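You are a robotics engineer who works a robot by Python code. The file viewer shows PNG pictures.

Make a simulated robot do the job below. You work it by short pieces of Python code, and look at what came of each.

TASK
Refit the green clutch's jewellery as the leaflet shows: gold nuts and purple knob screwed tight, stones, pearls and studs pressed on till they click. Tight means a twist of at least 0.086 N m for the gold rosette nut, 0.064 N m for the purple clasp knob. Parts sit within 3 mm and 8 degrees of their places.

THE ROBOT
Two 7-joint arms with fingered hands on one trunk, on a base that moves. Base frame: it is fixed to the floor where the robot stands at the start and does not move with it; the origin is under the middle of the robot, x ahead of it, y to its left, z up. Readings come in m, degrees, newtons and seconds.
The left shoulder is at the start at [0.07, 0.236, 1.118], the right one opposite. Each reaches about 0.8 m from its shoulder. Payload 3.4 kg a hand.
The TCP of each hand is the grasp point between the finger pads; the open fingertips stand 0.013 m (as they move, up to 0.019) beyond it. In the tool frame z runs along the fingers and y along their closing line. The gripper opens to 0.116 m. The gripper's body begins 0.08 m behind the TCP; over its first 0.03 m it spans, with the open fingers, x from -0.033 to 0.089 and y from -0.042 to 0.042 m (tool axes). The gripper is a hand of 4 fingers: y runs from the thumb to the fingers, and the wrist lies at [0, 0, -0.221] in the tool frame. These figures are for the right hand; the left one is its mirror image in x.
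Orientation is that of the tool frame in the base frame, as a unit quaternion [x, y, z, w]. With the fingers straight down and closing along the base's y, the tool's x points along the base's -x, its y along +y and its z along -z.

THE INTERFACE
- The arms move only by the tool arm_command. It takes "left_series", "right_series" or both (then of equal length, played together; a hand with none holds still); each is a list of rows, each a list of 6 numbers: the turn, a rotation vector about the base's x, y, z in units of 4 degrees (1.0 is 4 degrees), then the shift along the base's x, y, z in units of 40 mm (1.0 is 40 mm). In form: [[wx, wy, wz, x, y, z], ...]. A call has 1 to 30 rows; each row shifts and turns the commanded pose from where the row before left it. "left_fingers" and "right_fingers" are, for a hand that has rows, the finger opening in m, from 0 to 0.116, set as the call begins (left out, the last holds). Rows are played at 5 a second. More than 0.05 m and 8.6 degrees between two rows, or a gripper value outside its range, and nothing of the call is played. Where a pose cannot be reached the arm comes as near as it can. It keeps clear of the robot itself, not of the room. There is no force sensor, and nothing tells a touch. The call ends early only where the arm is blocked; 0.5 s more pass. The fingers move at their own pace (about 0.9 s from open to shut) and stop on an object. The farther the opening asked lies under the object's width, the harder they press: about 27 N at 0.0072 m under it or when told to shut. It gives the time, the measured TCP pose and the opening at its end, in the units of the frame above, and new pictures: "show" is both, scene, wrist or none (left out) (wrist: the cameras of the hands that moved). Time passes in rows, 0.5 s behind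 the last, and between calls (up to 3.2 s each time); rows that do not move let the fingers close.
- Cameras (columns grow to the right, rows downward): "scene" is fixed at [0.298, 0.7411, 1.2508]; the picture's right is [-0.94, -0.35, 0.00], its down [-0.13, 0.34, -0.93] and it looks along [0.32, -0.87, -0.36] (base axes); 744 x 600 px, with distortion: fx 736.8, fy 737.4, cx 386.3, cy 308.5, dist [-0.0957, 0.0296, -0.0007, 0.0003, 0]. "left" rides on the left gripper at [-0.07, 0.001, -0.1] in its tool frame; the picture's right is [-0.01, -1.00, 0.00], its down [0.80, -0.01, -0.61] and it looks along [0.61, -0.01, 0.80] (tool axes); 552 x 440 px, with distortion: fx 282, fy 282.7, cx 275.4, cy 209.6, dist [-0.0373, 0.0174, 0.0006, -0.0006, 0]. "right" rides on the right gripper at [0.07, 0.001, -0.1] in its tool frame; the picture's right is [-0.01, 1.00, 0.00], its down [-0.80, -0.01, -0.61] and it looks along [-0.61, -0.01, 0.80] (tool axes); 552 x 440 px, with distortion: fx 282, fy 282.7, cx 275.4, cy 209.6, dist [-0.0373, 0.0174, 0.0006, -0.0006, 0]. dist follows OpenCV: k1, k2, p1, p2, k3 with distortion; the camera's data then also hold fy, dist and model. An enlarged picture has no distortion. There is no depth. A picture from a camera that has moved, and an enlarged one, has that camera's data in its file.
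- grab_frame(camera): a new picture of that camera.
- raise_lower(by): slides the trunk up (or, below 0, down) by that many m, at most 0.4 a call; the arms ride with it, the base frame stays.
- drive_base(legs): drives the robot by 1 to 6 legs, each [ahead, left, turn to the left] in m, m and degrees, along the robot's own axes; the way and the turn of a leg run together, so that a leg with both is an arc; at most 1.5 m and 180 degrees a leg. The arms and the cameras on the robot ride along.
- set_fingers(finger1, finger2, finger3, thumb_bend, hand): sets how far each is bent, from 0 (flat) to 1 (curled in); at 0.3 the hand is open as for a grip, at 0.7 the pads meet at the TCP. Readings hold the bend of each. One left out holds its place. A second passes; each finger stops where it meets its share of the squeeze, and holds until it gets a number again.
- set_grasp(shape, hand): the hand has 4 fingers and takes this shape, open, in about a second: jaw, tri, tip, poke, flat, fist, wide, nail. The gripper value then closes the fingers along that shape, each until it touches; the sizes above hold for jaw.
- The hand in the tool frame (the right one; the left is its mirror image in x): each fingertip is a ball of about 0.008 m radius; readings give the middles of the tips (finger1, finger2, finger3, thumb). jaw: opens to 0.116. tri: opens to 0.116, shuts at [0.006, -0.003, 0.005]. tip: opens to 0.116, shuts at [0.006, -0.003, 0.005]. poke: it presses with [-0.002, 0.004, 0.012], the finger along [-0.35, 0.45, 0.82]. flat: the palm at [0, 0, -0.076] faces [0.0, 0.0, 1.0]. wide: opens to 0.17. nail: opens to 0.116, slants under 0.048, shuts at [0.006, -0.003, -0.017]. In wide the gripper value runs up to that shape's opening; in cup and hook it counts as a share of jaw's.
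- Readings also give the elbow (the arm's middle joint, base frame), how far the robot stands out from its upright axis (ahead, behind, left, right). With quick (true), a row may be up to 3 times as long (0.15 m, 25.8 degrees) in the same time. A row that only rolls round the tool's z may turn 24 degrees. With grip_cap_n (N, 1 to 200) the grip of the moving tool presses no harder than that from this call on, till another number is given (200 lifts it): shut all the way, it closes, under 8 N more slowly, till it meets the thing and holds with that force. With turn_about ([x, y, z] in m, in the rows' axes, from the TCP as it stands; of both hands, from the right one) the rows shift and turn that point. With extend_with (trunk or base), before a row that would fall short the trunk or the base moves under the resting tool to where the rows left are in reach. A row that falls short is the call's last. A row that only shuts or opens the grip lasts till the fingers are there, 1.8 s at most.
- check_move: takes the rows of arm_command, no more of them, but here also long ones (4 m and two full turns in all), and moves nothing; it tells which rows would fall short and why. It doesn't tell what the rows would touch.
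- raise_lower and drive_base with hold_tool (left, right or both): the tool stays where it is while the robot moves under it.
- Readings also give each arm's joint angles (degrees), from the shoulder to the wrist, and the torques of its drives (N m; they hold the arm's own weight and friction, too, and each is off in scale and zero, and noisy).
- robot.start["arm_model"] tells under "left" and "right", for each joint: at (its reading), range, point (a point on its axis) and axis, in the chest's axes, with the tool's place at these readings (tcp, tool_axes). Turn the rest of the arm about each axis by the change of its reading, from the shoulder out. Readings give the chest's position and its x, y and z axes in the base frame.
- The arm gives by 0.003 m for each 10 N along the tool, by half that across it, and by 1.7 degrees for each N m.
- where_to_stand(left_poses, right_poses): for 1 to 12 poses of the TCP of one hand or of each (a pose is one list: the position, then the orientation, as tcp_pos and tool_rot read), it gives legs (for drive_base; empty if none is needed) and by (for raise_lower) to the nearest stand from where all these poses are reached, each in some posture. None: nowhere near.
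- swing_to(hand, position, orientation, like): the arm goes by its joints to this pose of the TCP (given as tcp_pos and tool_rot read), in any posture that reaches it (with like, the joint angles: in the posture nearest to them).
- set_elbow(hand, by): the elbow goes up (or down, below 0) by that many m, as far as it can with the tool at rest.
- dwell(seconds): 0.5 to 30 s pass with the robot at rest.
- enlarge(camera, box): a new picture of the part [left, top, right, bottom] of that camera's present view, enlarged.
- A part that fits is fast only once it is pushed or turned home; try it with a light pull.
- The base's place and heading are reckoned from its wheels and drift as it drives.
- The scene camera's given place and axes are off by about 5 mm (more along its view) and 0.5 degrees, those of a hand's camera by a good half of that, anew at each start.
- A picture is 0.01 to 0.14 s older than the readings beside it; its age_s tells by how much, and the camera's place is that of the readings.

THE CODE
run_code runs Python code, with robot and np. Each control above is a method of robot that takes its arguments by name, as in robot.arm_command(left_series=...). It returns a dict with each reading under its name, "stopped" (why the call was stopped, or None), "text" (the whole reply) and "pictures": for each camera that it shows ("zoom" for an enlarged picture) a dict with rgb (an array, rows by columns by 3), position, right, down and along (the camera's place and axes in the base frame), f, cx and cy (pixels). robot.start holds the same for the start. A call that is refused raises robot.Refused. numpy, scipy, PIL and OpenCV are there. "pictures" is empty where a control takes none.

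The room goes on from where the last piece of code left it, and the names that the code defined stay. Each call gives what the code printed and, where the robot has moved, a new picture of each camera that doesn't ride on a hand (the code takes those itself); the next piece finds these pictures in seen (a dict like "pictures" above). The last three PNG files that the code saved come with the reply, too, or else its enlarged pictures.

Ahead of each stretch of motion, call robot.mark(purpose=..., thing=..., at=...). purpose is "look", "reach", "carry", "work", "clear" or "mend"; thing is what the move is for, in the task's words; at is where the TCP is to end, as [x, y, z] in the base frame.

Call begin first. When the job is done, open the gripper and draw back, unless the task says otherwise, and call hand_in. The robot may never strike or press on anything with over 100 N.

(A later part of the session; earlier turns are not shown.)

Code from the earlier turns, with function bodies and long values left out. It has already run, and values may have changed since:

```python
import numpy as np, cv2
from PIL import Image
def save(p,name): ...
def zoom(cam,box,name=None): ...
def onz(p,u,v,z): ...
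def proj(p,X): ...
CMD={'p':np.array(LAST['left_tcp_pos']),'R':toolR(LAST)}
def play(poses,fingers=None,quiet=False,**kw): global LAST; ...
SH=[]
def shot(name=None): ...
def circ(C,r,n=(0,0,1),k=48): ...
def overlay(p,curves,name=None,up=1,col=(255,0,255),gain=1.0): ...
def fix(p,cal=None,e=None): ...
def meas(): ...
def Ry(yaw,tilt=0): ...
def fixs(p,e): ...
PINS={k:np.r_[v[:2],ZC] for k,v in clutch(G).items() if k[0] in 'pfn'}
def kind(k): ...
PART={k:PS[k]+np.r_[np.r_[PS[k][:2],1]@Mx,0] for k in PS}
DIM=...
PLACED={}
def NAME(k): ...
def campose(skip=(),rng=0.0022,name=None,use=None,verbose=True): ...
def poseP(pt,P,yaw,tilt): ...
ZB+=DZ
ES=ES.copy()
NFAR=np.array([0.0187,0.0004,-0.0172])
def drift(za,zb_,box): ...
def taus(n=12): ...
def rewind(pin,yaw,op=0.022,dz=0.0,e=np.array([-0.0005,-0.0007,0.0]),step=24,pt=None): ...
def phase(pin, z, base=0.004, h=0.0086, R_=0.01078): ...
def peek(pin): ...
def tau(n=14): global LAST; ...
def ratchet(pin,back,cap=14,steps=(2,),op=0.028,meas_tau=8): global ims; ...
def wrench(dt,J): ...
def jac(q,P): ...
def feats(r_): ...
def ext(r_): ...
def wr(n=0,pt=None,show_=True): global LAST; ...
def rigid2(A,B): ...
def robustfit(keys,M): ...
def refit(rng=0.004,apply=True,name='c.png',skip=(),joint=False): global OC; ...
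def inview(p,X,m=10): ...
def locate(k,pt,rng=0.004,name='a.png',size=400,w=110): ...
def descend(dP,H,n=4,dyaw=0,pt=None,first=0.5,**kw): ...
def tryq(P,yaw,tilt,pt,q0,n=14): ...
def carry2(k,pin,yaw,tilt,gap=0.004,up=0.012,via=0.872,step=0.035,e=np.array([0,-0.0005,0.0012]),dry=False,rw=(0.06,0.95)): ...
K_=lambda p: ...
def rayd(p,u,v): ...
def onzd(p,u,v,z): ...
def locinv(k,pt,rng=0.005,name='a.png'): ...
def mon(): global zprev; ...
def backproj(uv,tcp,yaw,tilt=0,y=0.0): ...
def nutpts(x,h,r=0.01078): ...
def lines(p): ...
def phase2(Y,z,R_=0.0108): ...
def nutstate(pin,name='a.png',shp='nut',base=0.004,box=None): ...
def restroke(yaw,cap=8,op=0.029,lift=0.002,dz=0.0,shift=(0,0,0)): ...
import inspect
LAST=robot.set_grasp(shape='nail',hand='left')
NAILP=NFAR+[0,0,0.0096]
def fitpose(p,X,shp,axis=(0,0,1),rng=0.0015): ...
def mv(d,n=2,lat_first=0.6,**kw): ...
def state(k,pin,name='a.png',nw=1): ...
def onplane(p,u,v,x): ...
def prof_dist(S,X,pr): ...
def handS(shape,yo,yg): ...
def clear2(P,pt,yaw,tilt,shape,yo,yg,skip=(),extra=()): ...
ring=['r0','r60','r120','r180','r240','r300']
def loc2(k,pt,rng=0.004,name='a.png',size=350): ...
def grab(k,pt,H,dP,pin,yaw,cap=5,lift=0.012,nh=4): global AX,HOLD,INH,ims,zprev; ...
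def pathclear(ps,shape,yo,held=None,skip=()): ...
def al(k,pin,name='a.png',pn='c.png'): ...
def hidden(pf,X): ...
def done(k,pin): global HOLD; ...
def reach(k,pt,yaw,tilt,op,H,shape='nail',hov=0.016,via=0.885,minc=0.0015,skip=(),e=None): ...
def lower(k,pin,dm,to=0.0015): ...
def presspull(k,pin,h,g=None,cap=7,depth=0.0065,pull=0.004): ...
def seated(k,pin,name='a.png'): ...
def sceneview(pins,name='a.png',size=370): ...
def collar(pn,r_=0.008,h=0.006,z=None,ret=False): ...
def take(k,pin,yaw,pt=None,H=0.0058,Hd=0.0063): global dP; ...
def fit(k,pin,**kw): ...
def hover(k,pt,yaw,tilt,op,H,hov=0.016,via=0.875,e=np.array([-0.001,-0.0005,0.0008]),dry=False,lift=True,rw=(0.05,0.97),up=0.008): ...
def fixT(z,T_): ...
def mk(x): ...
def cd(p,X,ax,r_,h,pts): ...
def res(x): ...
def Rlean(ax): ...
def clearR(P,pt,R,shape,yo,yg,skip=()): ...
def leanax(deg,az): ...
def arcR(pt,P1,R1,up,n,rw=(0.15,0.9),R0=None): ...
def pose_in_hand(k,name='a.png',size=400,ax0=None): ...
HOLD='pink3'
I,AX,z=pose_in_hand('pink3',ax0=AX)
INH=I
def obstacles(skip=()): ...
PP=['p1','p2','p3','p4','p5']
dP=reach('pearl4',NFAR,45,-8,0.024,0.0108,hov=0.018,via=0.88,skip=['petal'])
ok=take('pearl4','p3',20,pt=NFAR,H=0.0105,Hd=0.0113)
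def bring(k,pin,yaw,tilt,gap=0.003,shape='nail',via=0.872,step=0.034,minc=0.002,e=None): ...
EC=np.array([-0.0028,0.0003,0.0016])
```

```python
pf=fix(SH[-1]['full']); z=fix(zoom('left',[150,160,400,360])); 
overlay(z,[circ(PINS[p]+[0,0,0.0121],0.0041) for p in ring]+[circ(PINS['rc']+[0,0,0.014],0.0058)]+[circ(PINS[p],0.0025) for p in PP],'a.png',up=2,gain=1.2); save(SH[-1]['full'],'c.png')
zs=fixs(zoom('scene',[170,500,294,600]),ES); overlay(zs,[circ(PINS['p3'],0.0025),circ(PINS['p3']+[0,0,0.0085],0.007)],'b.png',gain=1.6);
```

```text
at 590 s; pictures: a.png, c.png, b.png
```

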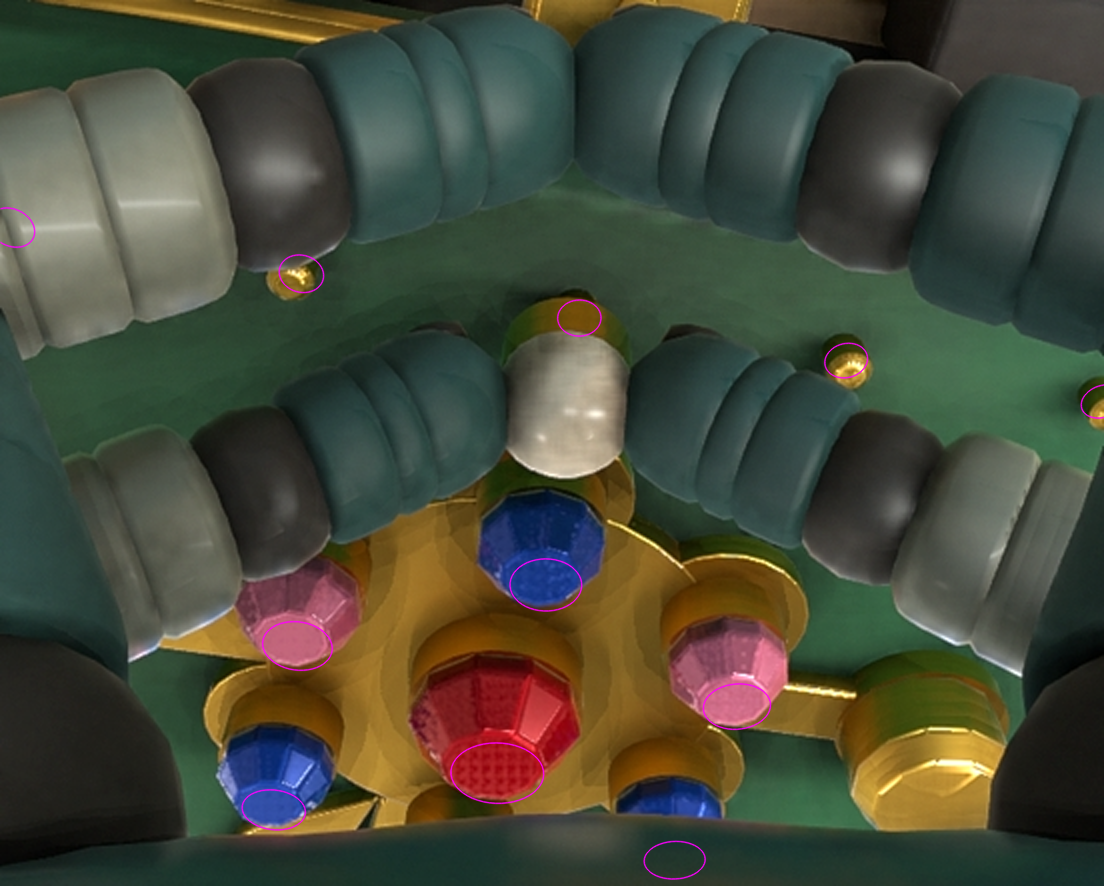

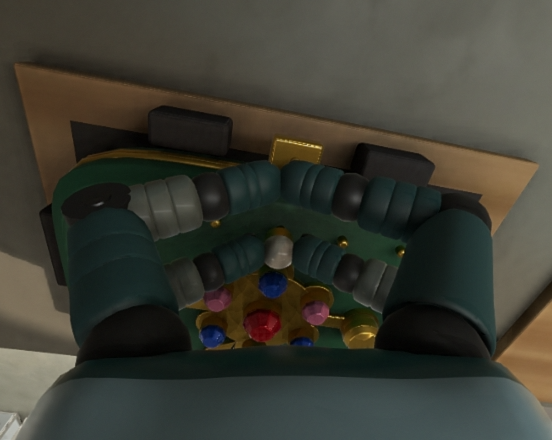

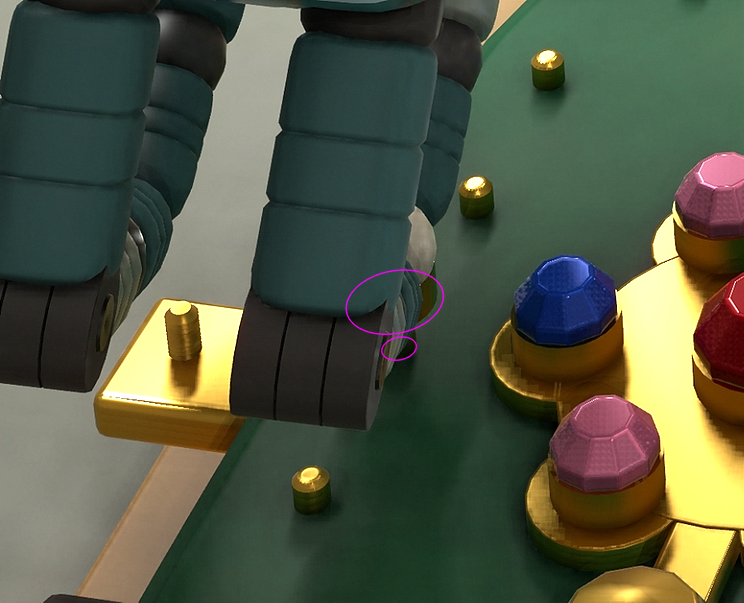

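```python
def hidden(pf,X):
    tp,Rt=meas(); o=np.array(pf['position']); d=X-o; L=np.linalg.norm(d); d/=L; B=[]
    for f in LAST['left_fingertips']:
        f=np.array(f); sg=np.sign(f[1]) if abs(f[1])>1e-3 else 1
        if f[2]<-0.008: kn=np.array([f[0],sg*(0.048+0.5*abs(f[1])),-0.042])
        else: kn=np.array([f[0],sg*(0.039+0.3*abs(f[1])),-0.038])
        B+=[(tp+Rt@(f+(kn-f)*t),0.0085+0.0015*t*t) for t in np.linspace(0,1,11)]+[(tp+Rt@(kn+(np.array([f[0],sg*0.026,-0.08])-kn)*t),0.0115) for t in np.linspace(0,1,7)]
    for k,X_,r_,h in obstacles(list(PINS)+['petal']):
        if k!='rail' and np.linalg.norm((X_-X)[:2])>0.004: B+=[(X_+[0,0,h*0.35],r_+0.001),(X_+[0,0,h*0.55],r_)]
    if HOLD: B+=[(tp+Rt@INH+[0,0,0.006],DIM[kind(HOLD)][0]+0.002)]
    for c,r_ in B:
        t=(c-o)@d
        if 0<t<L and np.linalg.norm(c-o-t*d)<r_: return True
    return proj(pf,X)[1]>338
src=inspect.getsource(campose).replace("hidden(pf,top+[0,0,0.009])","(hidden(pf,top) or hidden(pf,X+(pf['position']-X)*[1,1,0]/np.linalg.norm((pf['position']-X)[:2])*DIM[kind(k)][0]))").replace("d/np.linalg.norm(d),sc))","d/np.linalg.norm(d),sc))").replace("*1e3/0.12 for k","*1e3/(0.12 if k in PINS or kind(k)=='pearl' else 0.35) for k").replace("rs=np.linalg.norm(s.fun[:3*len(ob)].reshape(-1,3),axis=1)*0.12","rs=np.linalg.norm(s.fun[:3*len(ob)].reshape(-1,3),axis=1)*np.array([0.12 if o[0] in PINS or kind(o[0])=='pearl' else 0.35 for o in ob])")
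exec(src); CAMPOSE_SRC=src
dm=al('pearl4','p3')
```

```text
cam corr mm [-0.68 -0.67  0.5 ] mrad [-0.2  0.2  0.1] pins {'p2': 0.02, 'p4': 0.03, 'red': 0.21}
in hand change [ 0.1   0.13 -0.01] sc 0.55 | part - pin top [-0.21  1.23  4.06] free [0.05 1.35 4.45]
at 590 s; pictures: c.png, a.png
```

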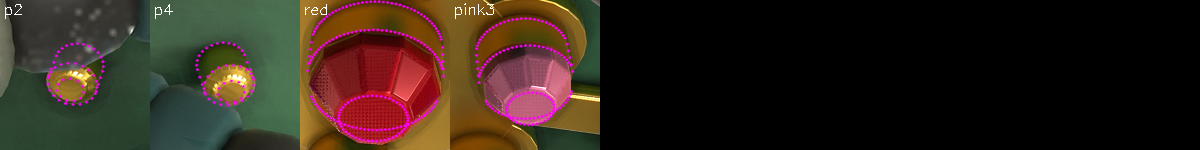

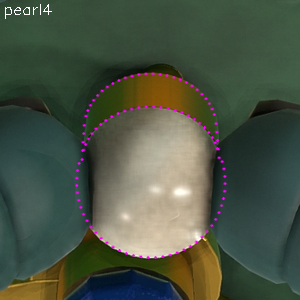

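```python
def presspull(k,pin,h,g=None,cap=7,depth=0.0065,pull=0.004,cap2=None):
    p0=CMD['p'].copy(); D=h+depth; lat=np.zeros(2) if g is None else -np.clip(g[:2],-0.0008,0.0008)*0.7
    robot.mark(purpose='work',thing=NAME(k),at=[float(x) for x in p0-[0,0,h]])
    ps=[(p0+np.r_[lat,z_],CMD['R']) for z_ in (-D*0.4,-D*0.8,-D)]
    r=play(ps,fingers=0.0,grip_cap_n=cap,quiet=True); print('pressed:'); g2,h2=state(k,pin,nw=0,name='b.png')
    p1=CMD['p'].copy(); U_=depth+pull; kw={} if cap2 is None else dict(fingers=0.0,grip_cap_n=cap2)
    r=play([(p1+[0,0,U_*a],CMD['R']) for a in (0.35,0.7,1)],quiet=True,**kw); print('pulled:'); wr(0,INH); return seated(k,pin)
gap=fit('pearl4','p3',cap=11,cap2=5,pull=0.003)
```

```text
n 2 part-seat mm [ 0.68 -0.32  1.43] lean [-0.3  0.8] sc 0.64 | on axis gap 0.7 lat 0.47 | in hand change [-0.07  0.12 -0.62] | hand says [ 0.74 -0.42  0.81]
   tips [[18.8, 12.8, -17.2], [19.5, -13.1, -17.2]]
   force on world N [ 1.  -0.4 -1.4] twist -0.024 +- 0.04
pressed:
n 2 part-seat mm [ 0.32 -0.24  0.62] lean [-1.  -0.6] sc 0.58 | on axis gap 1.08 lat 0.05 | in hand change [-0.44  0.56 -2.5 ] | hand says [ 0.42 -0.78 -1.92]
   tips [[18.8, 12.9, -19.3], [19.3, -11.6, -18.4]]
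   force on world N [-0.7 -2.7 -5.6] twist -0.034 +- 0.04
pulled:
   force on world N [ 0.2 -0.3  2. ] twist 0.077 +- 0.04
n 2 gap 0.21 lat -0.01 sc 0.58 hand is up 0.6 tips [ 12.9 -13.3]
at 593 s; pictures: scene, b.png, a.png
```

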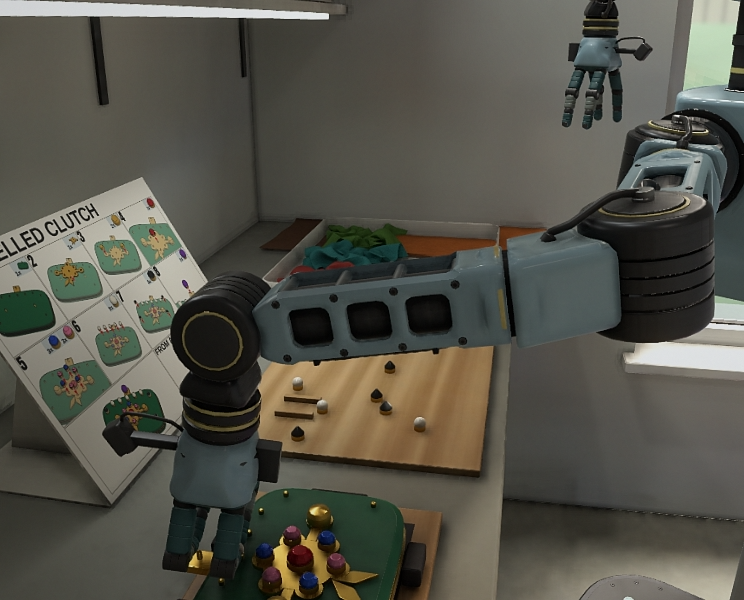

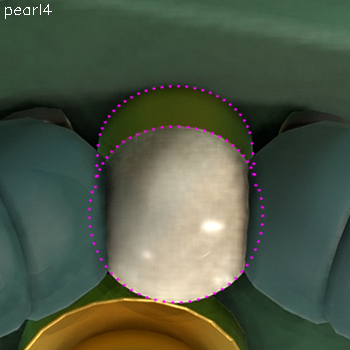

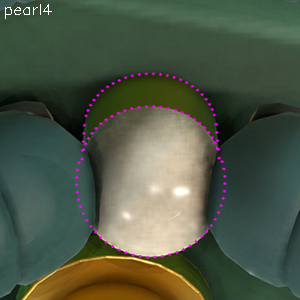

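```python
r=mv([0,0,0.0025],n=1); wr(1,INH); seated('pearl4','p3')
```

```text
t 593.9 tcp [0.6098, 0.3201, 0.8327] err mm [-1.3  0.6  2.1] rot err [ 0.12 -0.13  0.1 ] yaw 20.1 open 0.0024 stop None
   q [95.5, 112.2, -103.6, 80.6, -91.9, 73.1, -82.9] tau [0.49, -1.35, 5.71, -0.7, 0.12, 0.09, 0.0] elb z 1.0976 chest z 1.1134
   force on world N [-0.8 -0.7  0.1] twist 0.023 +- 0.028
n 2 gap 0.16 lat 0.07 sc 0.5 hand is up 4.9 tips [ 10.8 -11.5]
at 594 s; pictures: scene, a.png
```

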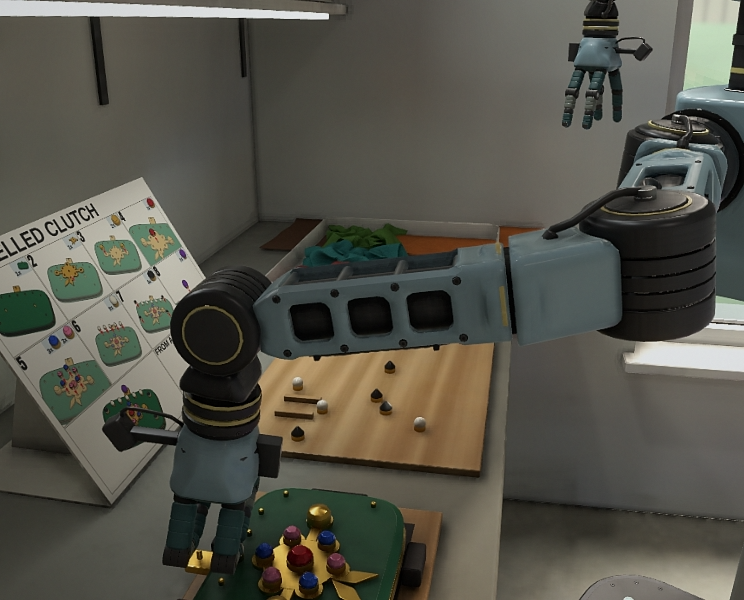

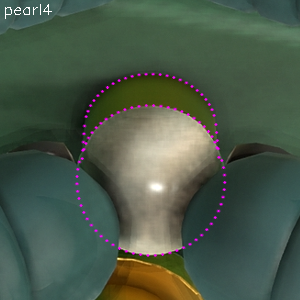

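```python
done('pearl4','p3')
dP=reach('pearl3',NFAR,118,-8,0.023,0.0108,hov=0.018,via=0.88,skip=['petal','pearl4'])
if dP is not None: M=refit(joint=True,skip=('r120','r180','r240','r60','r0','r300','rc','p3')); Image.fromarray(collar('p3',0.007)).save('b.png'); save(SH[-1]['full'],'c.png')
```

```text
rows 16 clear (0.005, 'clutch', 1)
t 598.1 tcp [0.6513, 0.0078, 0.8047] err mm [-1.7  0.5  3.5] rot err [-0.12  0.23 -0.01] yaw 118.0 open 0.022 stop None
   q [87.3, 80.0, -103.2, 105.7, -97.1, 82.6, 72.9] tau [6.06, 0.16, 5.12, -0.39, -0.01, 0.17, 0.03] elb z 1.1079 chest z 1.1154
pearl3 moved [ 0.7 -2.8  0. ] sc 0.57 pinch-part [-1.4  2.  28.8] in tool [ -6.4   0.4 -28.2] (reading dz 0.4 size dz 0.7 )
all shift mm [ 0.14 -0.25] turn -0.1 {'p1': 0.22, 'p2': 0.16, 'p4': 0.0, 'p5': 0.09, 'fR': 0.15, 'nR': 0.16}
at 598 s; pictures: scene, a.png, b.png, c.png
```

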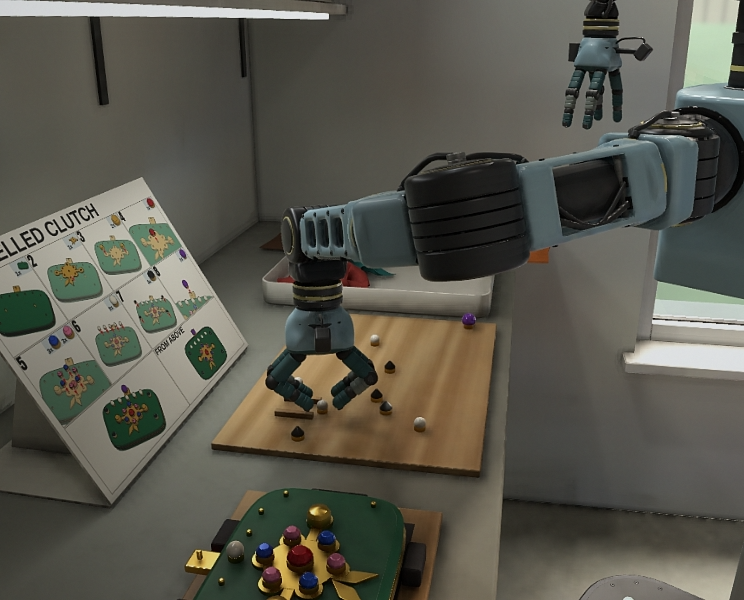

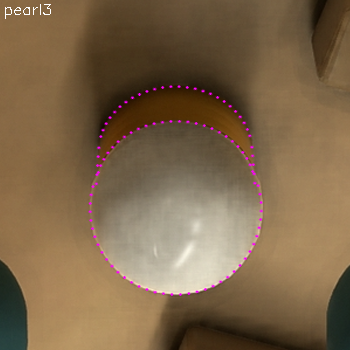

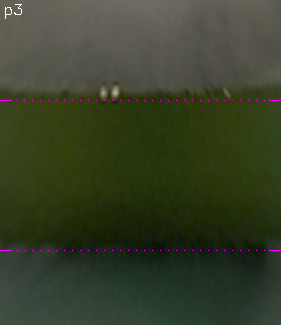

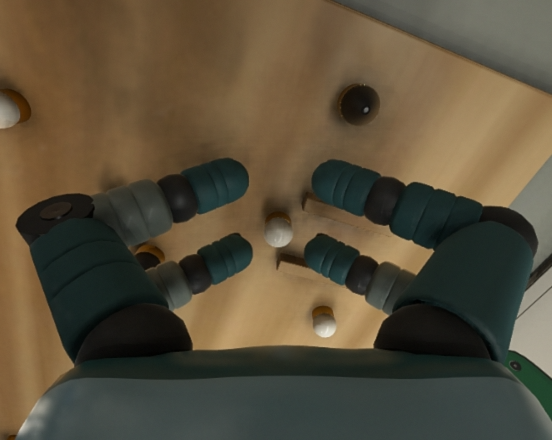

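```python
z=fix(zoom('left',[240,170,400,298]))
p,R=poseP(NFAR,PART['pearl3']+[0,0,0.0105],118,-8); cv=[]
for x in (0.019,-0.019):
    for y in (-0.0195,-0.013,0.0195):
        c=p+R@np.array([x,y,-0.0172]); cv.append(circ(np.r_[c[:2],ZB+0.007],0.0075 if x>0 else 0.004))
cv+=[X+[0,0,0.007] for k,X,_,_ in obstacles() if k=='rail']
overlay(z,cv,'a.png',up=2,gain=1.2);
```

```text
at 598 s; pictures: a.png
```

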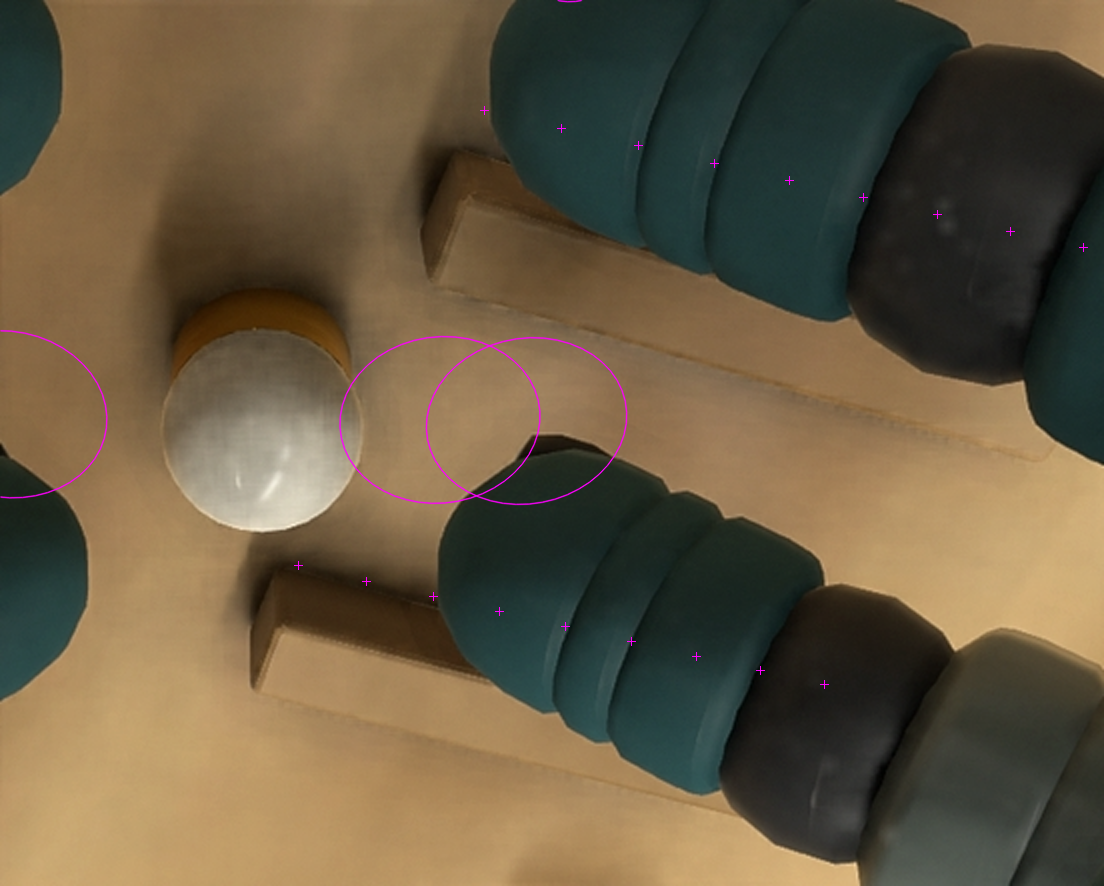

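```python
RAILS=[]
for (u0,v0),(u1,v1) in (((455,240),(1055,430)),((270,655),(740,785))):
    a,b=onz(z,u0/2,v0/2,ZB+0.007),onz(z,u1/2,v1/2,ZB+0.007); a[2]=b[2]=ZB; d=(b-a)/np.linalg.norm(b-a); RAILS.append((a,a+d*0.052)); print(a,d,(a-PART['pearl3'])*1e3)
def obstacles(skip=()):
    o=[(k,X,)+DIM[kind(k)] for k,X in PART.items() if k not in skip and k not in PLACED]
    o+=[(k,X,)+DIM[kind(k)] for k,(X,_) in PLACED.items() if k not in skip]
    used={pn for _,pn in PLACED.values()}
    o+=[(k,X,.0025,.0122 if k in('sL','sR') else .008 if k=='clasp' else .005) for k,X in PINS.items() if k not in used and k not in skip]
    o+=[('petal',PINS[k]-[0,0,0.004],.0125,.004) for k in ring if 'petal' not in skip]
    for a,b in RAILS: o+=[('rail',a+(b-a)*t,.0035,.007) for t in np.linspace(0.03,0.97,13)]
    return o
print([(y,round(clear2(PART['pearl3']+[0,0,0.0105],NFAR,y,-8,'nail',0.0195,0.013,skip=['pearl3'])[0]*1e3,1)) for y in range(85,125,5)])
def take(k,pin,yaw,pt=None,H=0.0058,Hd=0.0063,dyaw=0):
    global dP
    pt=NAILP if pt is None else pt
    r=descend(dP,Hd,n=4 if dyaw else 3,dyaw=dyaw,pt=pt,first=0.7 if dyaw else 0.5,quiet=True)
    if r is None: return False
    dP,sc,Y2=loc2(k,pt,rng=0.003)
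    return bool(sc>0.35 and np.linalg.norm(dP[:2])<0.003 and grab(k,pt,H,dP,pin,yaw))
ok=take('pearl3','p2',57,pt=NFAR,H=0.0105,Hd=0.0113,dyaw=-13); print(ok)
```

```text
[0.6662 0.0061 0.7898] [0.9866 0.1634 0.    ] [ 4.8908 19.7538  0.    ]
[ 0.6732 -0.0336  0.7898] [0.9868 0.1622 0.    ] [ 11.9005 -19.9041   0.    ]
[(85, np.float64(4.4)), (90, np.float64(6.4)), (95, np.float64(8.1)), (100, np.float64(7.7)), (105, np.float64(6.1)), (110, np.float64(4.4)), (115, np.float64(2.8)), (120, np.float64(1.2))]
pearl3 moved [1.2 1.3 0. ] sc 0.59 pinch-part [ 0.5 -0.4 11.2] in tool [ -1.   -0.3 -11.2] (reading dz 0.3 size dz 0.4 )
tips [[18.8, 12.7, -16.8], [19.6, -12.9, -17.0]]
pearl3 moved [-0.3  0.2  0. ] sc 0.56 pinch-part [ 0.1 -1.2 10.3] in tool [ -0.3   0.3 -10.3] (reading dz -0.1 size dz 0.6 )
   t 601.9 drift None [  5.7 -18.   12.7 -16.8 -12.9 -17.   -6.6 -18. ]
   t 602.9 drift (np.int64(-1), np.int64(20), 0.7739740014076233) [  5.7 -18.   12.7 -16.8 -12.9 -17.   -6.6 -18. ]
pearl3 in tool [19.11  0.11 -6.36] axis in tool (deg x,y) [-6.5  0.4] world lean [ 0.  -1.6] score 0.61 first score 0.57
slip [ 0.09 -0.01  0.49]
True
at 603 s; pictures: scene, b.png, a.png
```

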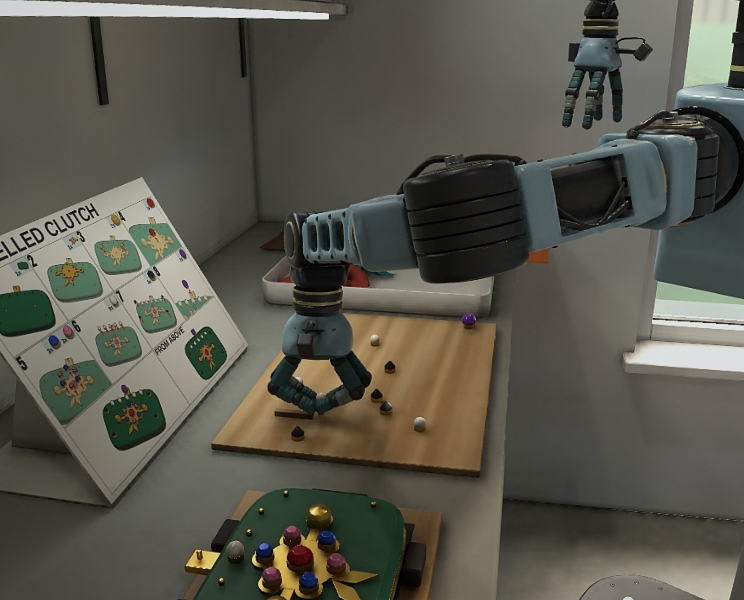

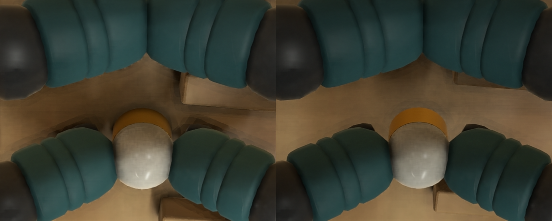

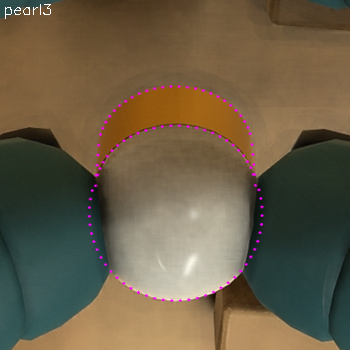

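```python
EC=np.array([-0.0026,0.0008,0.0018])
dm=bring('pearl3','p2',57,-8)
```

```text
rows 15 clear (0.0062, 'clutch', 15)
t 607.1 tcp [0.5957, 0.3615, 0.8356] err mm [-1.1  1.3  1.2] rot err [0.24 0.16 0.41] yaw 57.4 open 0.002 stop None
   q [97.0, 110.2, -104.6, 73.3, -95.5, 75.4, -50.1] tau [0.58, -1.59, 5.33, -0.74, -0.07, -0.04, 0.11] elb z 1.099 chest z 1.116
[[18.8, 12.7, -16.8], [19.6, -12.9, -17.0]]
cam corr mm [-0.89 -0.1   1.1 ] mrad [0.2 0.3 0.6] pins {'p4': 0.08, 'fL': 0.16, 'nL': 0.02, 'blue2': 0.17}
in hand change [-0.26 -0.1   0.04] sc 0.57 | part - pin top [ 0.51 -0.61  1.57] free [ 0.76 -0.12  2.34]
at 607 s; pictures: scene, c.png, a.png
```

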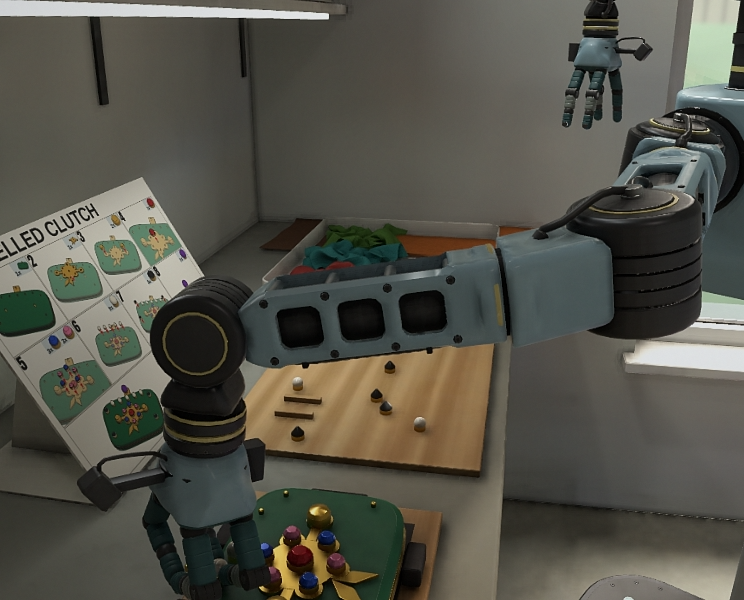

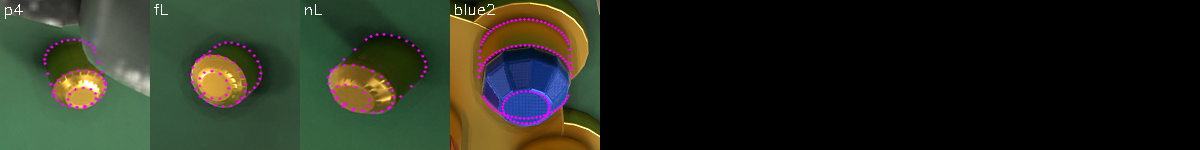

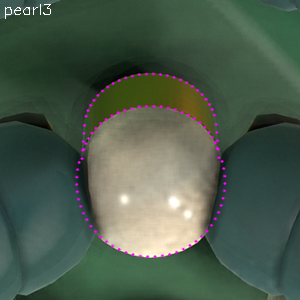

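```python
gap=fit('pearl3','p2',cap=11,cap2=5,pull=0.005)
```

```text
n 4 part-seat mm [ 0.01 -0.24  2.1 ] lean [ 0.1 -1.3] sc 0.7 | on axis gap 2.57 lat 0.19 | in hand change [-0.86 -0.01 -0.43] | hand says [-0.43 -0.9   1.56]
   tips [[18.8, 12.7, -16.8], [19.6, -12.9, -17.0]]
   force on world N [-0.2  0.  -0.2] twist -0.051 +- 0.04
pressed:
n 4 part-seat mm [-0.21 -0.38 -0.47] lean [-0.  -0.9] sc 0.65 | on axis gap 0.63 lat 0.24 | in hand change [-1.11 -0.03 -1.92] | hand says [-0.69 -1.07 -2.52]
   tips [[19.0, 11.7, -17.4], [18.7, -11.9, -18.1]]
   force on world N [ 0.7 -0.3 -6.5] twist -0.07 +- 0.04
pulled:
   force on world N [-0.   0.2  0.5] twist 0.011 +- 0.04
n 4 gap -0.25 lat -0.04 sc 0.52 hand is up 5.3 tips [ 11.  -10.5]
at 610 s; pictures: scene, b.png, a.png
```

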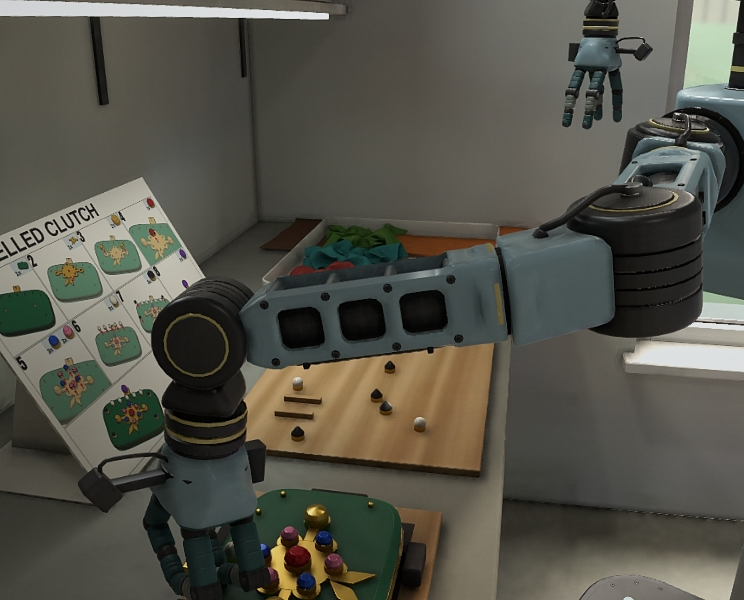

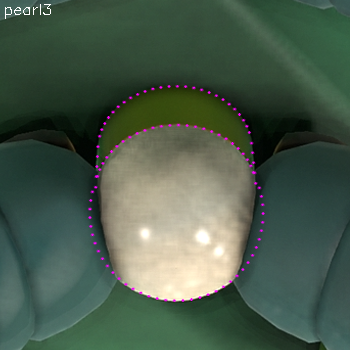

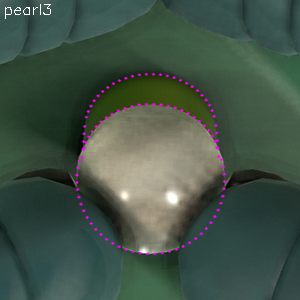

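```python
done('pearl3','p2')
dP=reach('pearl5',NFAR,110,-8,0.023,0.0108,hov=0.018,via=0.88,skip=['petal','pearl3'])
RS=('r120','r180','r240','r60','r0','r300')
if dP is not None: M=refit(joint=True,skip=RS); print({k:np.round((M[k]-PINS[k])*1e3,2).tolist() for k in M}); Image.fromarray(np.hstack([collar(p,0.007) for p in ('p3','p2')])).save('b.png')
```

```text
rows 12 clear (0.0055, 'clutch', 1)
t 613.8 tcp [0.524, 0.0065, 0.8028] err mm [-1.2  2.5  1.6] rot err [0.06 0.07 0.17] yaw 110.2 open 0.0226 stop None
   q [90.7, 100.5, -111.3, 136.6, -107.4, 83.9, 76.7] tau [2.39, 0.24, 4.73, 0.43, -0.05, 0.13, 0.02] elb z 1.1032 chest z 1.1149
pearl5 moved [ 0.6 -1.   0. ] sc 0.59 pinch-part [-2.1  1.8 27.5] in tool [ -6.2   1.3 -26.9] (reading dz -0.5 size dz 0.9 )
all shift mm [1.69 1.48] turn 0.29 {'p1': 0.34, 'p2': 0.13, 'p3': 0.17, 'p4': 0.15, 'p5': 0.08, 'fR': 0.05, 'nR': 0.13, 'rc': 0.23}
{'p1': [-0.15, 0.3, -0.0], 'p2': [0.11, -0.07, 0.0], 'p3': [0.13, -0.11, 0.0], 'p4': [-0.1, 0.11, 0.0], 'p5': [-0.07, 0.04, 0.0], 'fR': [-0.02, -0.05, 0.0], 'nR': [-0.1, -0.09, 0.0], 'rc': [0.2, -0.13, -0.0]}
at 614 s; pictures: scene, a.png, c.png, b.png
```

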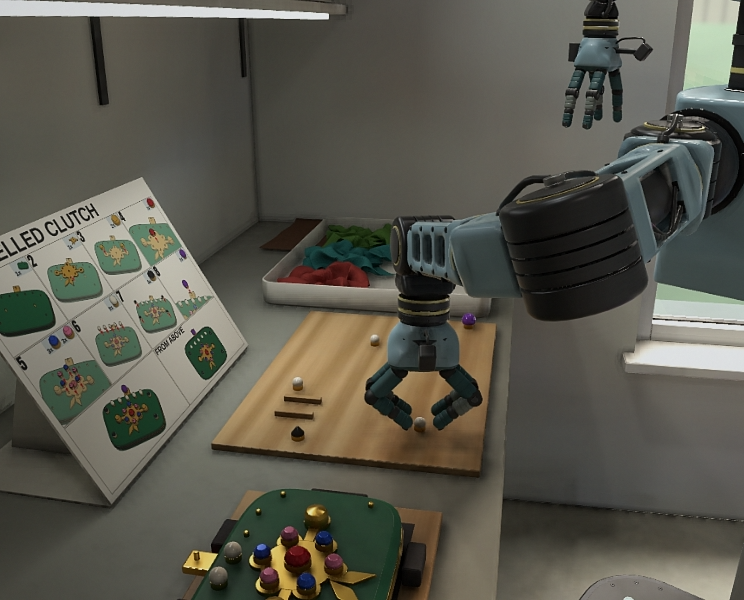

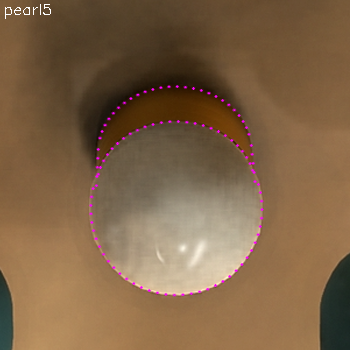

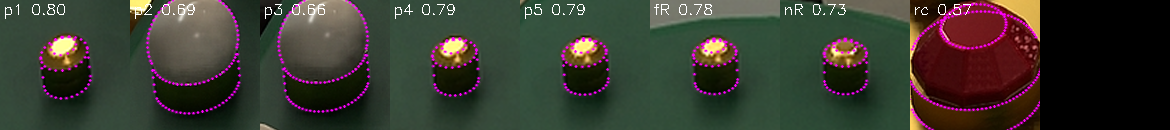

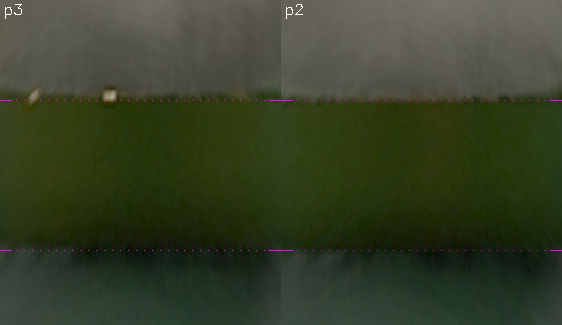

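```python
ok=take('pearl5','p1',70,pt=NFAR,H=0.0105,Hd=0.0113); print(ok)
if ok and np.hypot(*(AX-Ry(0,-8).T@[0,0,1])[:2])<0.1: dm=bring('pearl5','p1',70,-8)
```

```text
pearl5 moved [0.7 0.5 0. ] sc 0.59 pinch-part [ 0.2 -0.3 11.4] in tool [ -1.2  -0.1 -11.4] (reading dz 0.2 size dz -0.1 )
tips [[18.6, 12.8, -18.0], [19.2, -12.6, -17.5]]
pearl5 moved [ 0.2 -0.6  0. ] sc 0.51 pinch-part [-0.2 -0.2 10.7] in tool [ -1.4   0.3 -10.7] (reading dz 0.1 size dz 0.7 )
   t 616.8 drift None [  7.7 -19.   12.8 -18.  -12.6 -17.5  -6.6 -18.6]
   t 617.7 drift (np.int64(0), np.int64(20), 0.6878185272216797) [  7.7 -19.   12.8 -18.  -12.6 -17.5  -6.6 -18.6]
pearl5 in tool [20.11  0.16 -6.29] axis in tool (deg x,y) [-6.7 -0.8] world lean [ 1.1 -0.9] score 0.59 first score 0.55
slip [0.04 0.01 0.25]
True
rows 16 clear (0.0062, 'clutch', 16)
t 621.5 tcp [0.5879, 0.3973, 0.8356] err mm [-1.   0.9  1. ] rot err [0.01 0.16 0.26] yaw 70.2 open 0.0024 stop None
   q [94.9, 106.4, -104.1, 62.2, -92.7, 75.6, -44.7] tau [0.65, -0.79, 5.07, -0.97, -0.11, -0.12, 0.07] elb z 1.1008 chest z 1.1123
[[18.6, 12.8, -18.0], [19.2, -12.6, -17.5]]
cam corr mm [-0.37 -0.3   0.03] mrad [-0.1 -0.  -0.2] pins {'pink2': 0.48, 'pearl4': 0.06}
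in hand change [-0.14 -0.1   0.02] sc 0.51 | part - pin top [ 0.54 -0.24  1.48] free [ 0.59 -0.    1.79]
at 621 s; pictures: scene, b.png, c.png, a.png
```

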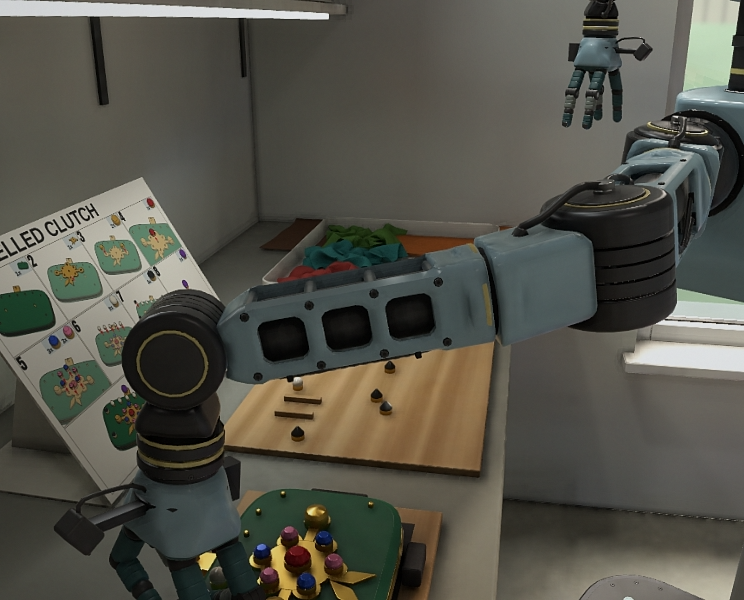

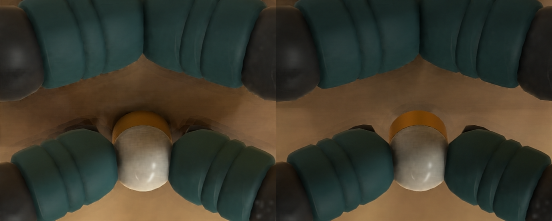

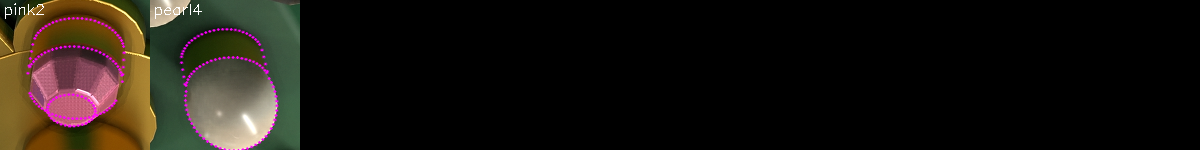

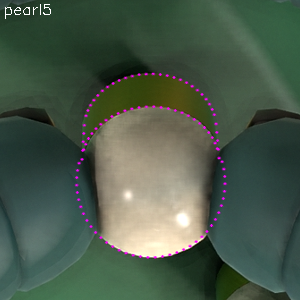

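```python
dm[:2]=[0.0002,-0.0005]
gap=fit('pearl5','p1',cap=10,cap2=5,pull=0.005)
```

```text
n 1 part-seat mm [0.27 0.39 1.47] lean [ 2.1 -1. ] sc 0.64 | on axis gap 0.88 lat 0.33 | in hand change [-0.19  0.17 -0.06] | hand says [0.37 0.16 1.38]
   tips [[18.6, 12.8, -18.0], [19.2, -12.6, -17.5]]
   force on world N [ 0.7  0.3 -1.8] twist 0.0 +- 0.04
pressed:
n 1 part-seat mm [0.03 0.67 0.  ] lean [-0.3 -0.8] sc 0.59 | on axis gap -0.55 lat -0.08 | in hand change [-0.62  0.03 -1.65] | hand says [-0.08  0.29 -1.72]
   tips [[18.6, 12.1, -17.9], [18.6, -11.7, -18.9]]
   force on world N [ 0.1 -1.1 -7. ] twist -0.033 +- 0.04
pulled:
   force on world N [-0.3 -0.5 -0.4] twist -0.04 +- 0.04
n 1 gap -0.3 lat 0.04 sc 0.49 hand is up 5.0 tips [ 10.  -11.4]
at 625 s; pictures: scene, b.png, a.png
```

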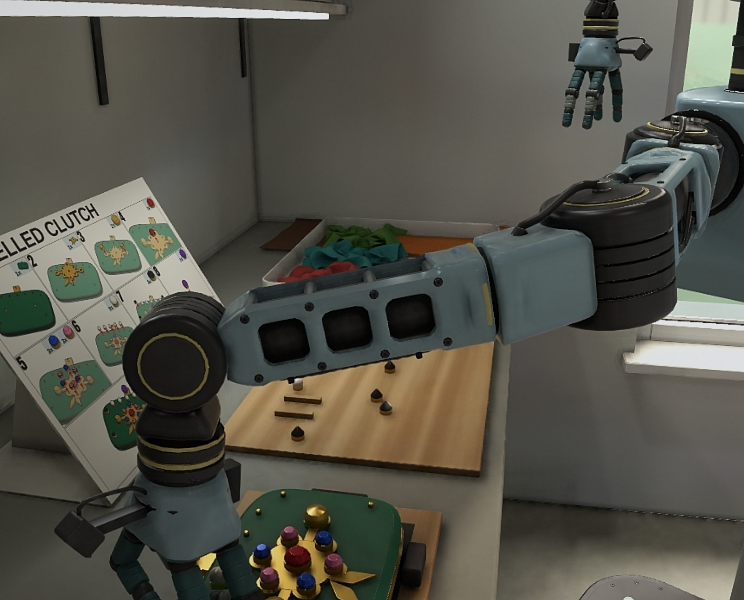

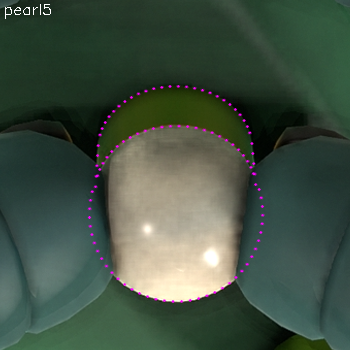

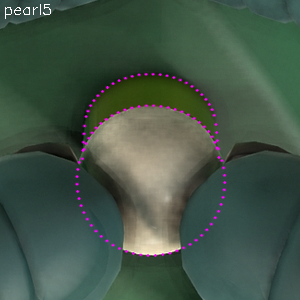

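```python
done('pearl5','p1')
dP=reach('pearl1',NFAR,-10,-8,0.023,0.0108,hov=0.018,via=0.885,skip=['petal','pearl5'])
if dP is not None: M=refit(joint=True,skip=RS); print({k:np.round((M[k]-PINS[k])*1e3,2).tolist() for k in M})
```

```text
rows 17 clear (0.0072, 'clutch', 1)
t 628.7 tcp [0.6957, -0.2361, 0.803] err mm [-1.4  0.3  1.8] rot err [0.46 0.02 0.14] yaw -9.9 open 0.0225 stop None
   q [85.9, 45.4, -100.9, 97.3, -102.4, 73.2, -27.0] tau [9.42, 0.3, 5.98, 0.42, -0.07, -0.04, 0.09] elb z 1.0933 chest z 1.1152
pearl1 moved [-0.1 -1.2  0. ] sc 0.71 pinch-part [-1.   0.5 26.7] in tool [ -2.7   0.4 -26.6] (reading dz 1.7 size dz -0.6 )
all shift mm [ 0.1  -0.06] turn -0.02 {'p1': 0.1, 'p2': 0.06, 'p3': 0.06, 'p4': 0.21, 'p5': 0.15, 'fR': 0.06, 'nR': 0.02, 'rc': 0.37}
{'p1': [0.02, 0.1, 0.0], 'p2': [0.06, -0.0, 0.0], 'p3': [0.05, -0.03, 0.0], 'p4': [-0.16, 0.14, 0.0], 'p5': [-0.1, 0.11, 0.0], 'fR': [-0.06, -0.01, 0.0], 'nR': [0.01, 0.02, 0.0], 'rc': [0.18, -0.33, 0.0]}
at 629 s; pictures: scene, a.png, c.png
```

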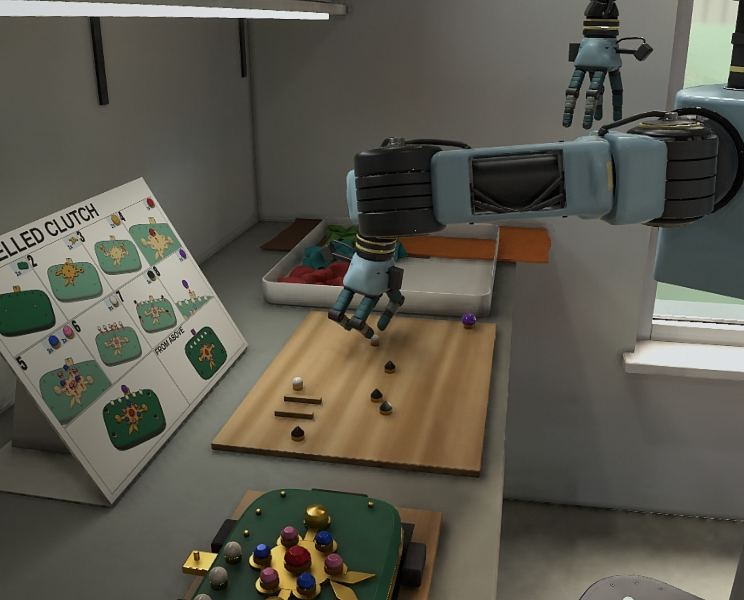

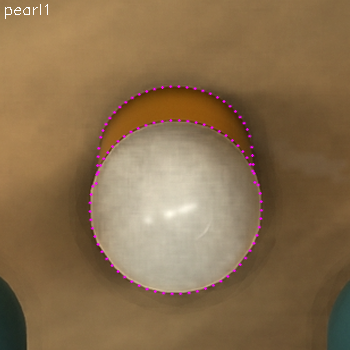

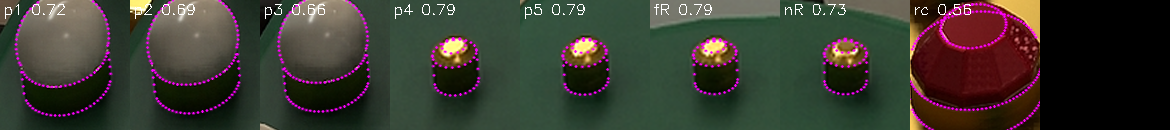

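```python
EC=np.array([-0.002,0.0003,0.0010])
ok=take('pearl1','p4',-37,pt=NFAR,H=0.0105,Hd=0.0113); print(ok)
if ok and np.hypot(*(AX-Ry(0,-8).T@[0,0,1])[:2])<0.1: dm=bring('pearl1','p4',-37,-8)
```

```text
pearl1 moved [1.3 0.3 0. ] sc 0.71 pinch-part [-0.8  0.1 11.2] in tool [ -0.7  -0.  -11.2] (reading dz 1.0 size dz -0.2 )
tips [[18.7, 13.2, -17.9], [18.9, -13.7, -18.5]]
pearl1 moved [-1.7 -0.3  0. ] sc 0.48 pinch-part [ 0.7 -0.2 10.8] in tool [ -2.2  -0.  -10.6] (reading dz -0.1 size dz 1.9 )
   t 631.3 drift None [  5.9 -18.1  13.2 -17.9 -13.7 -18.5  -5.4 -17.9]
   t 632.2 drift (np.float64(0.39), np.float64(-1.37), 0.96) [  7.3 -17.7  13.2 -17.9 -13.7 -18.5  -5.4 -17.9]
pearl1 in tool [20.12  0.34 -7.34] axis in tool (deg x,y) [-6.3  0.4] world lean [-1.7  0.5] score 0.65 first score 0.55
slip [-0.79 -0.08 -0.71]
True
rows 20 clear (0.0068, 'clutch', 20)
t 636.8 tcp [0.6144, 0.2707, 0.8365] err mm [-0.4  0.9  2.2] rot err [ 0.3  -0.19  0.23] yaw -36.8 open 0.0017 stop None
   q [93.3, 111.8, -101.4, 84.4, -84.8, 75.8, -137.0] tau [0.89, -0.41, 5.76, -0.21, 0.05, -0.14, 0.09] elb z 1.0991 chest z 1.111
[[18.7, 13.2, -17.9], [18.9, -13.7, -18.5]]
cam corr mm [ 0.98 -0.11 -1.01] mrad [-0.2 -0.3 -0.1] pins {'fR': 0.01, 'blue2': 0.37}
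in hand change [-0.01  0.06  0.  ] sc 0.59 | part - pin top [-0.98 -0.59  2.9 ] free [-0.8  -0.72  3.19]
at 637 s; pictures: scene, b.png, c.png, a.png
```

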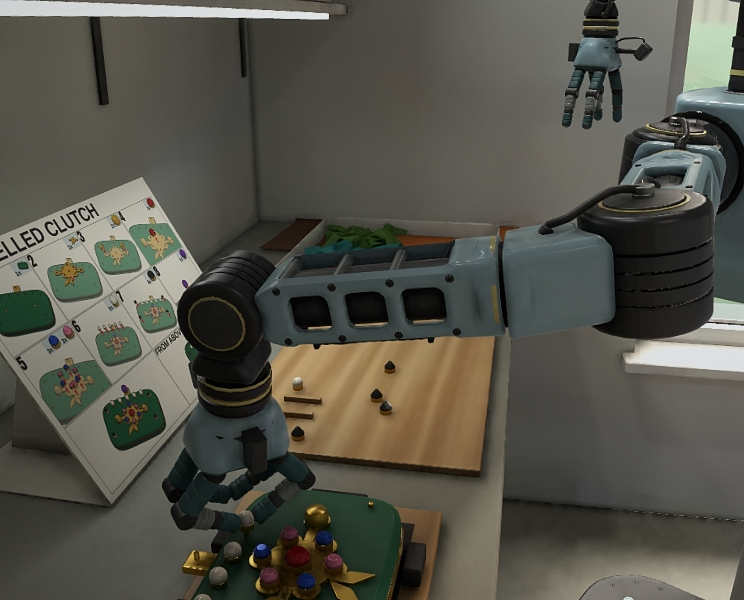

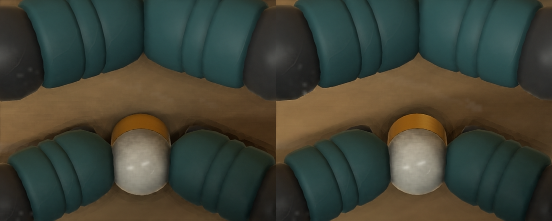

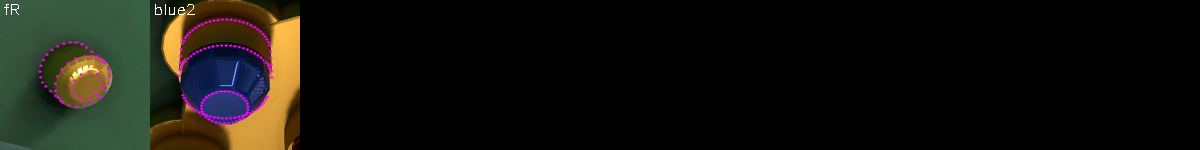

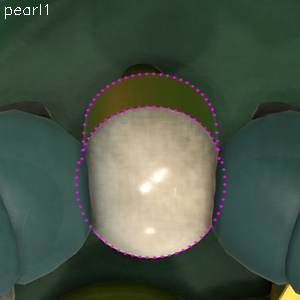

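```python
gap=fit('pearl1','p4',cap=10,cap2=5,pull=0.005)
```

```text
n 3 part-seat mm [-0.04  0.24  1.02] lean [-0.8  0.3] sc 0.62 | on axis gap 1.39 lat -0.15 | in hand change [-0.1   0.06  0.  ] | hand says [-0.15  0.25  1.  ]
   tips [[18.7, 13.2, -17.9], [18.9, -13.7, -18.5]]
   force on world N [ 0.5 -0.1 -1.8] twist 0.101 +- 0.04
pressed:
n 3 part-seat mm [-0.45  0.01 -0.56] lean [-1.   0.8] sc 0.58 | on axis gap 0.76 lat -0.01 | in hand change [-0.34  0.37 -2.45] | hand says [-0.67 -0.28 -3.04]
   tips [[19.0, 13.3, -18.8], [19.3, -11.6, -19.4]]
   force on world N [-0.3 -1.  -7.7] twist -0.082 +- 0.04
pulled:
   force on world N [-0.5 -0.2 -0.2] twist -0.052 +- 0.04
n 2 gap -0.01 lat 0.31 sc 0.49 hand is up 3.5 tips [ 12.1 -10.7]
at 640 s; pictures: scene, b.png, a.png
```

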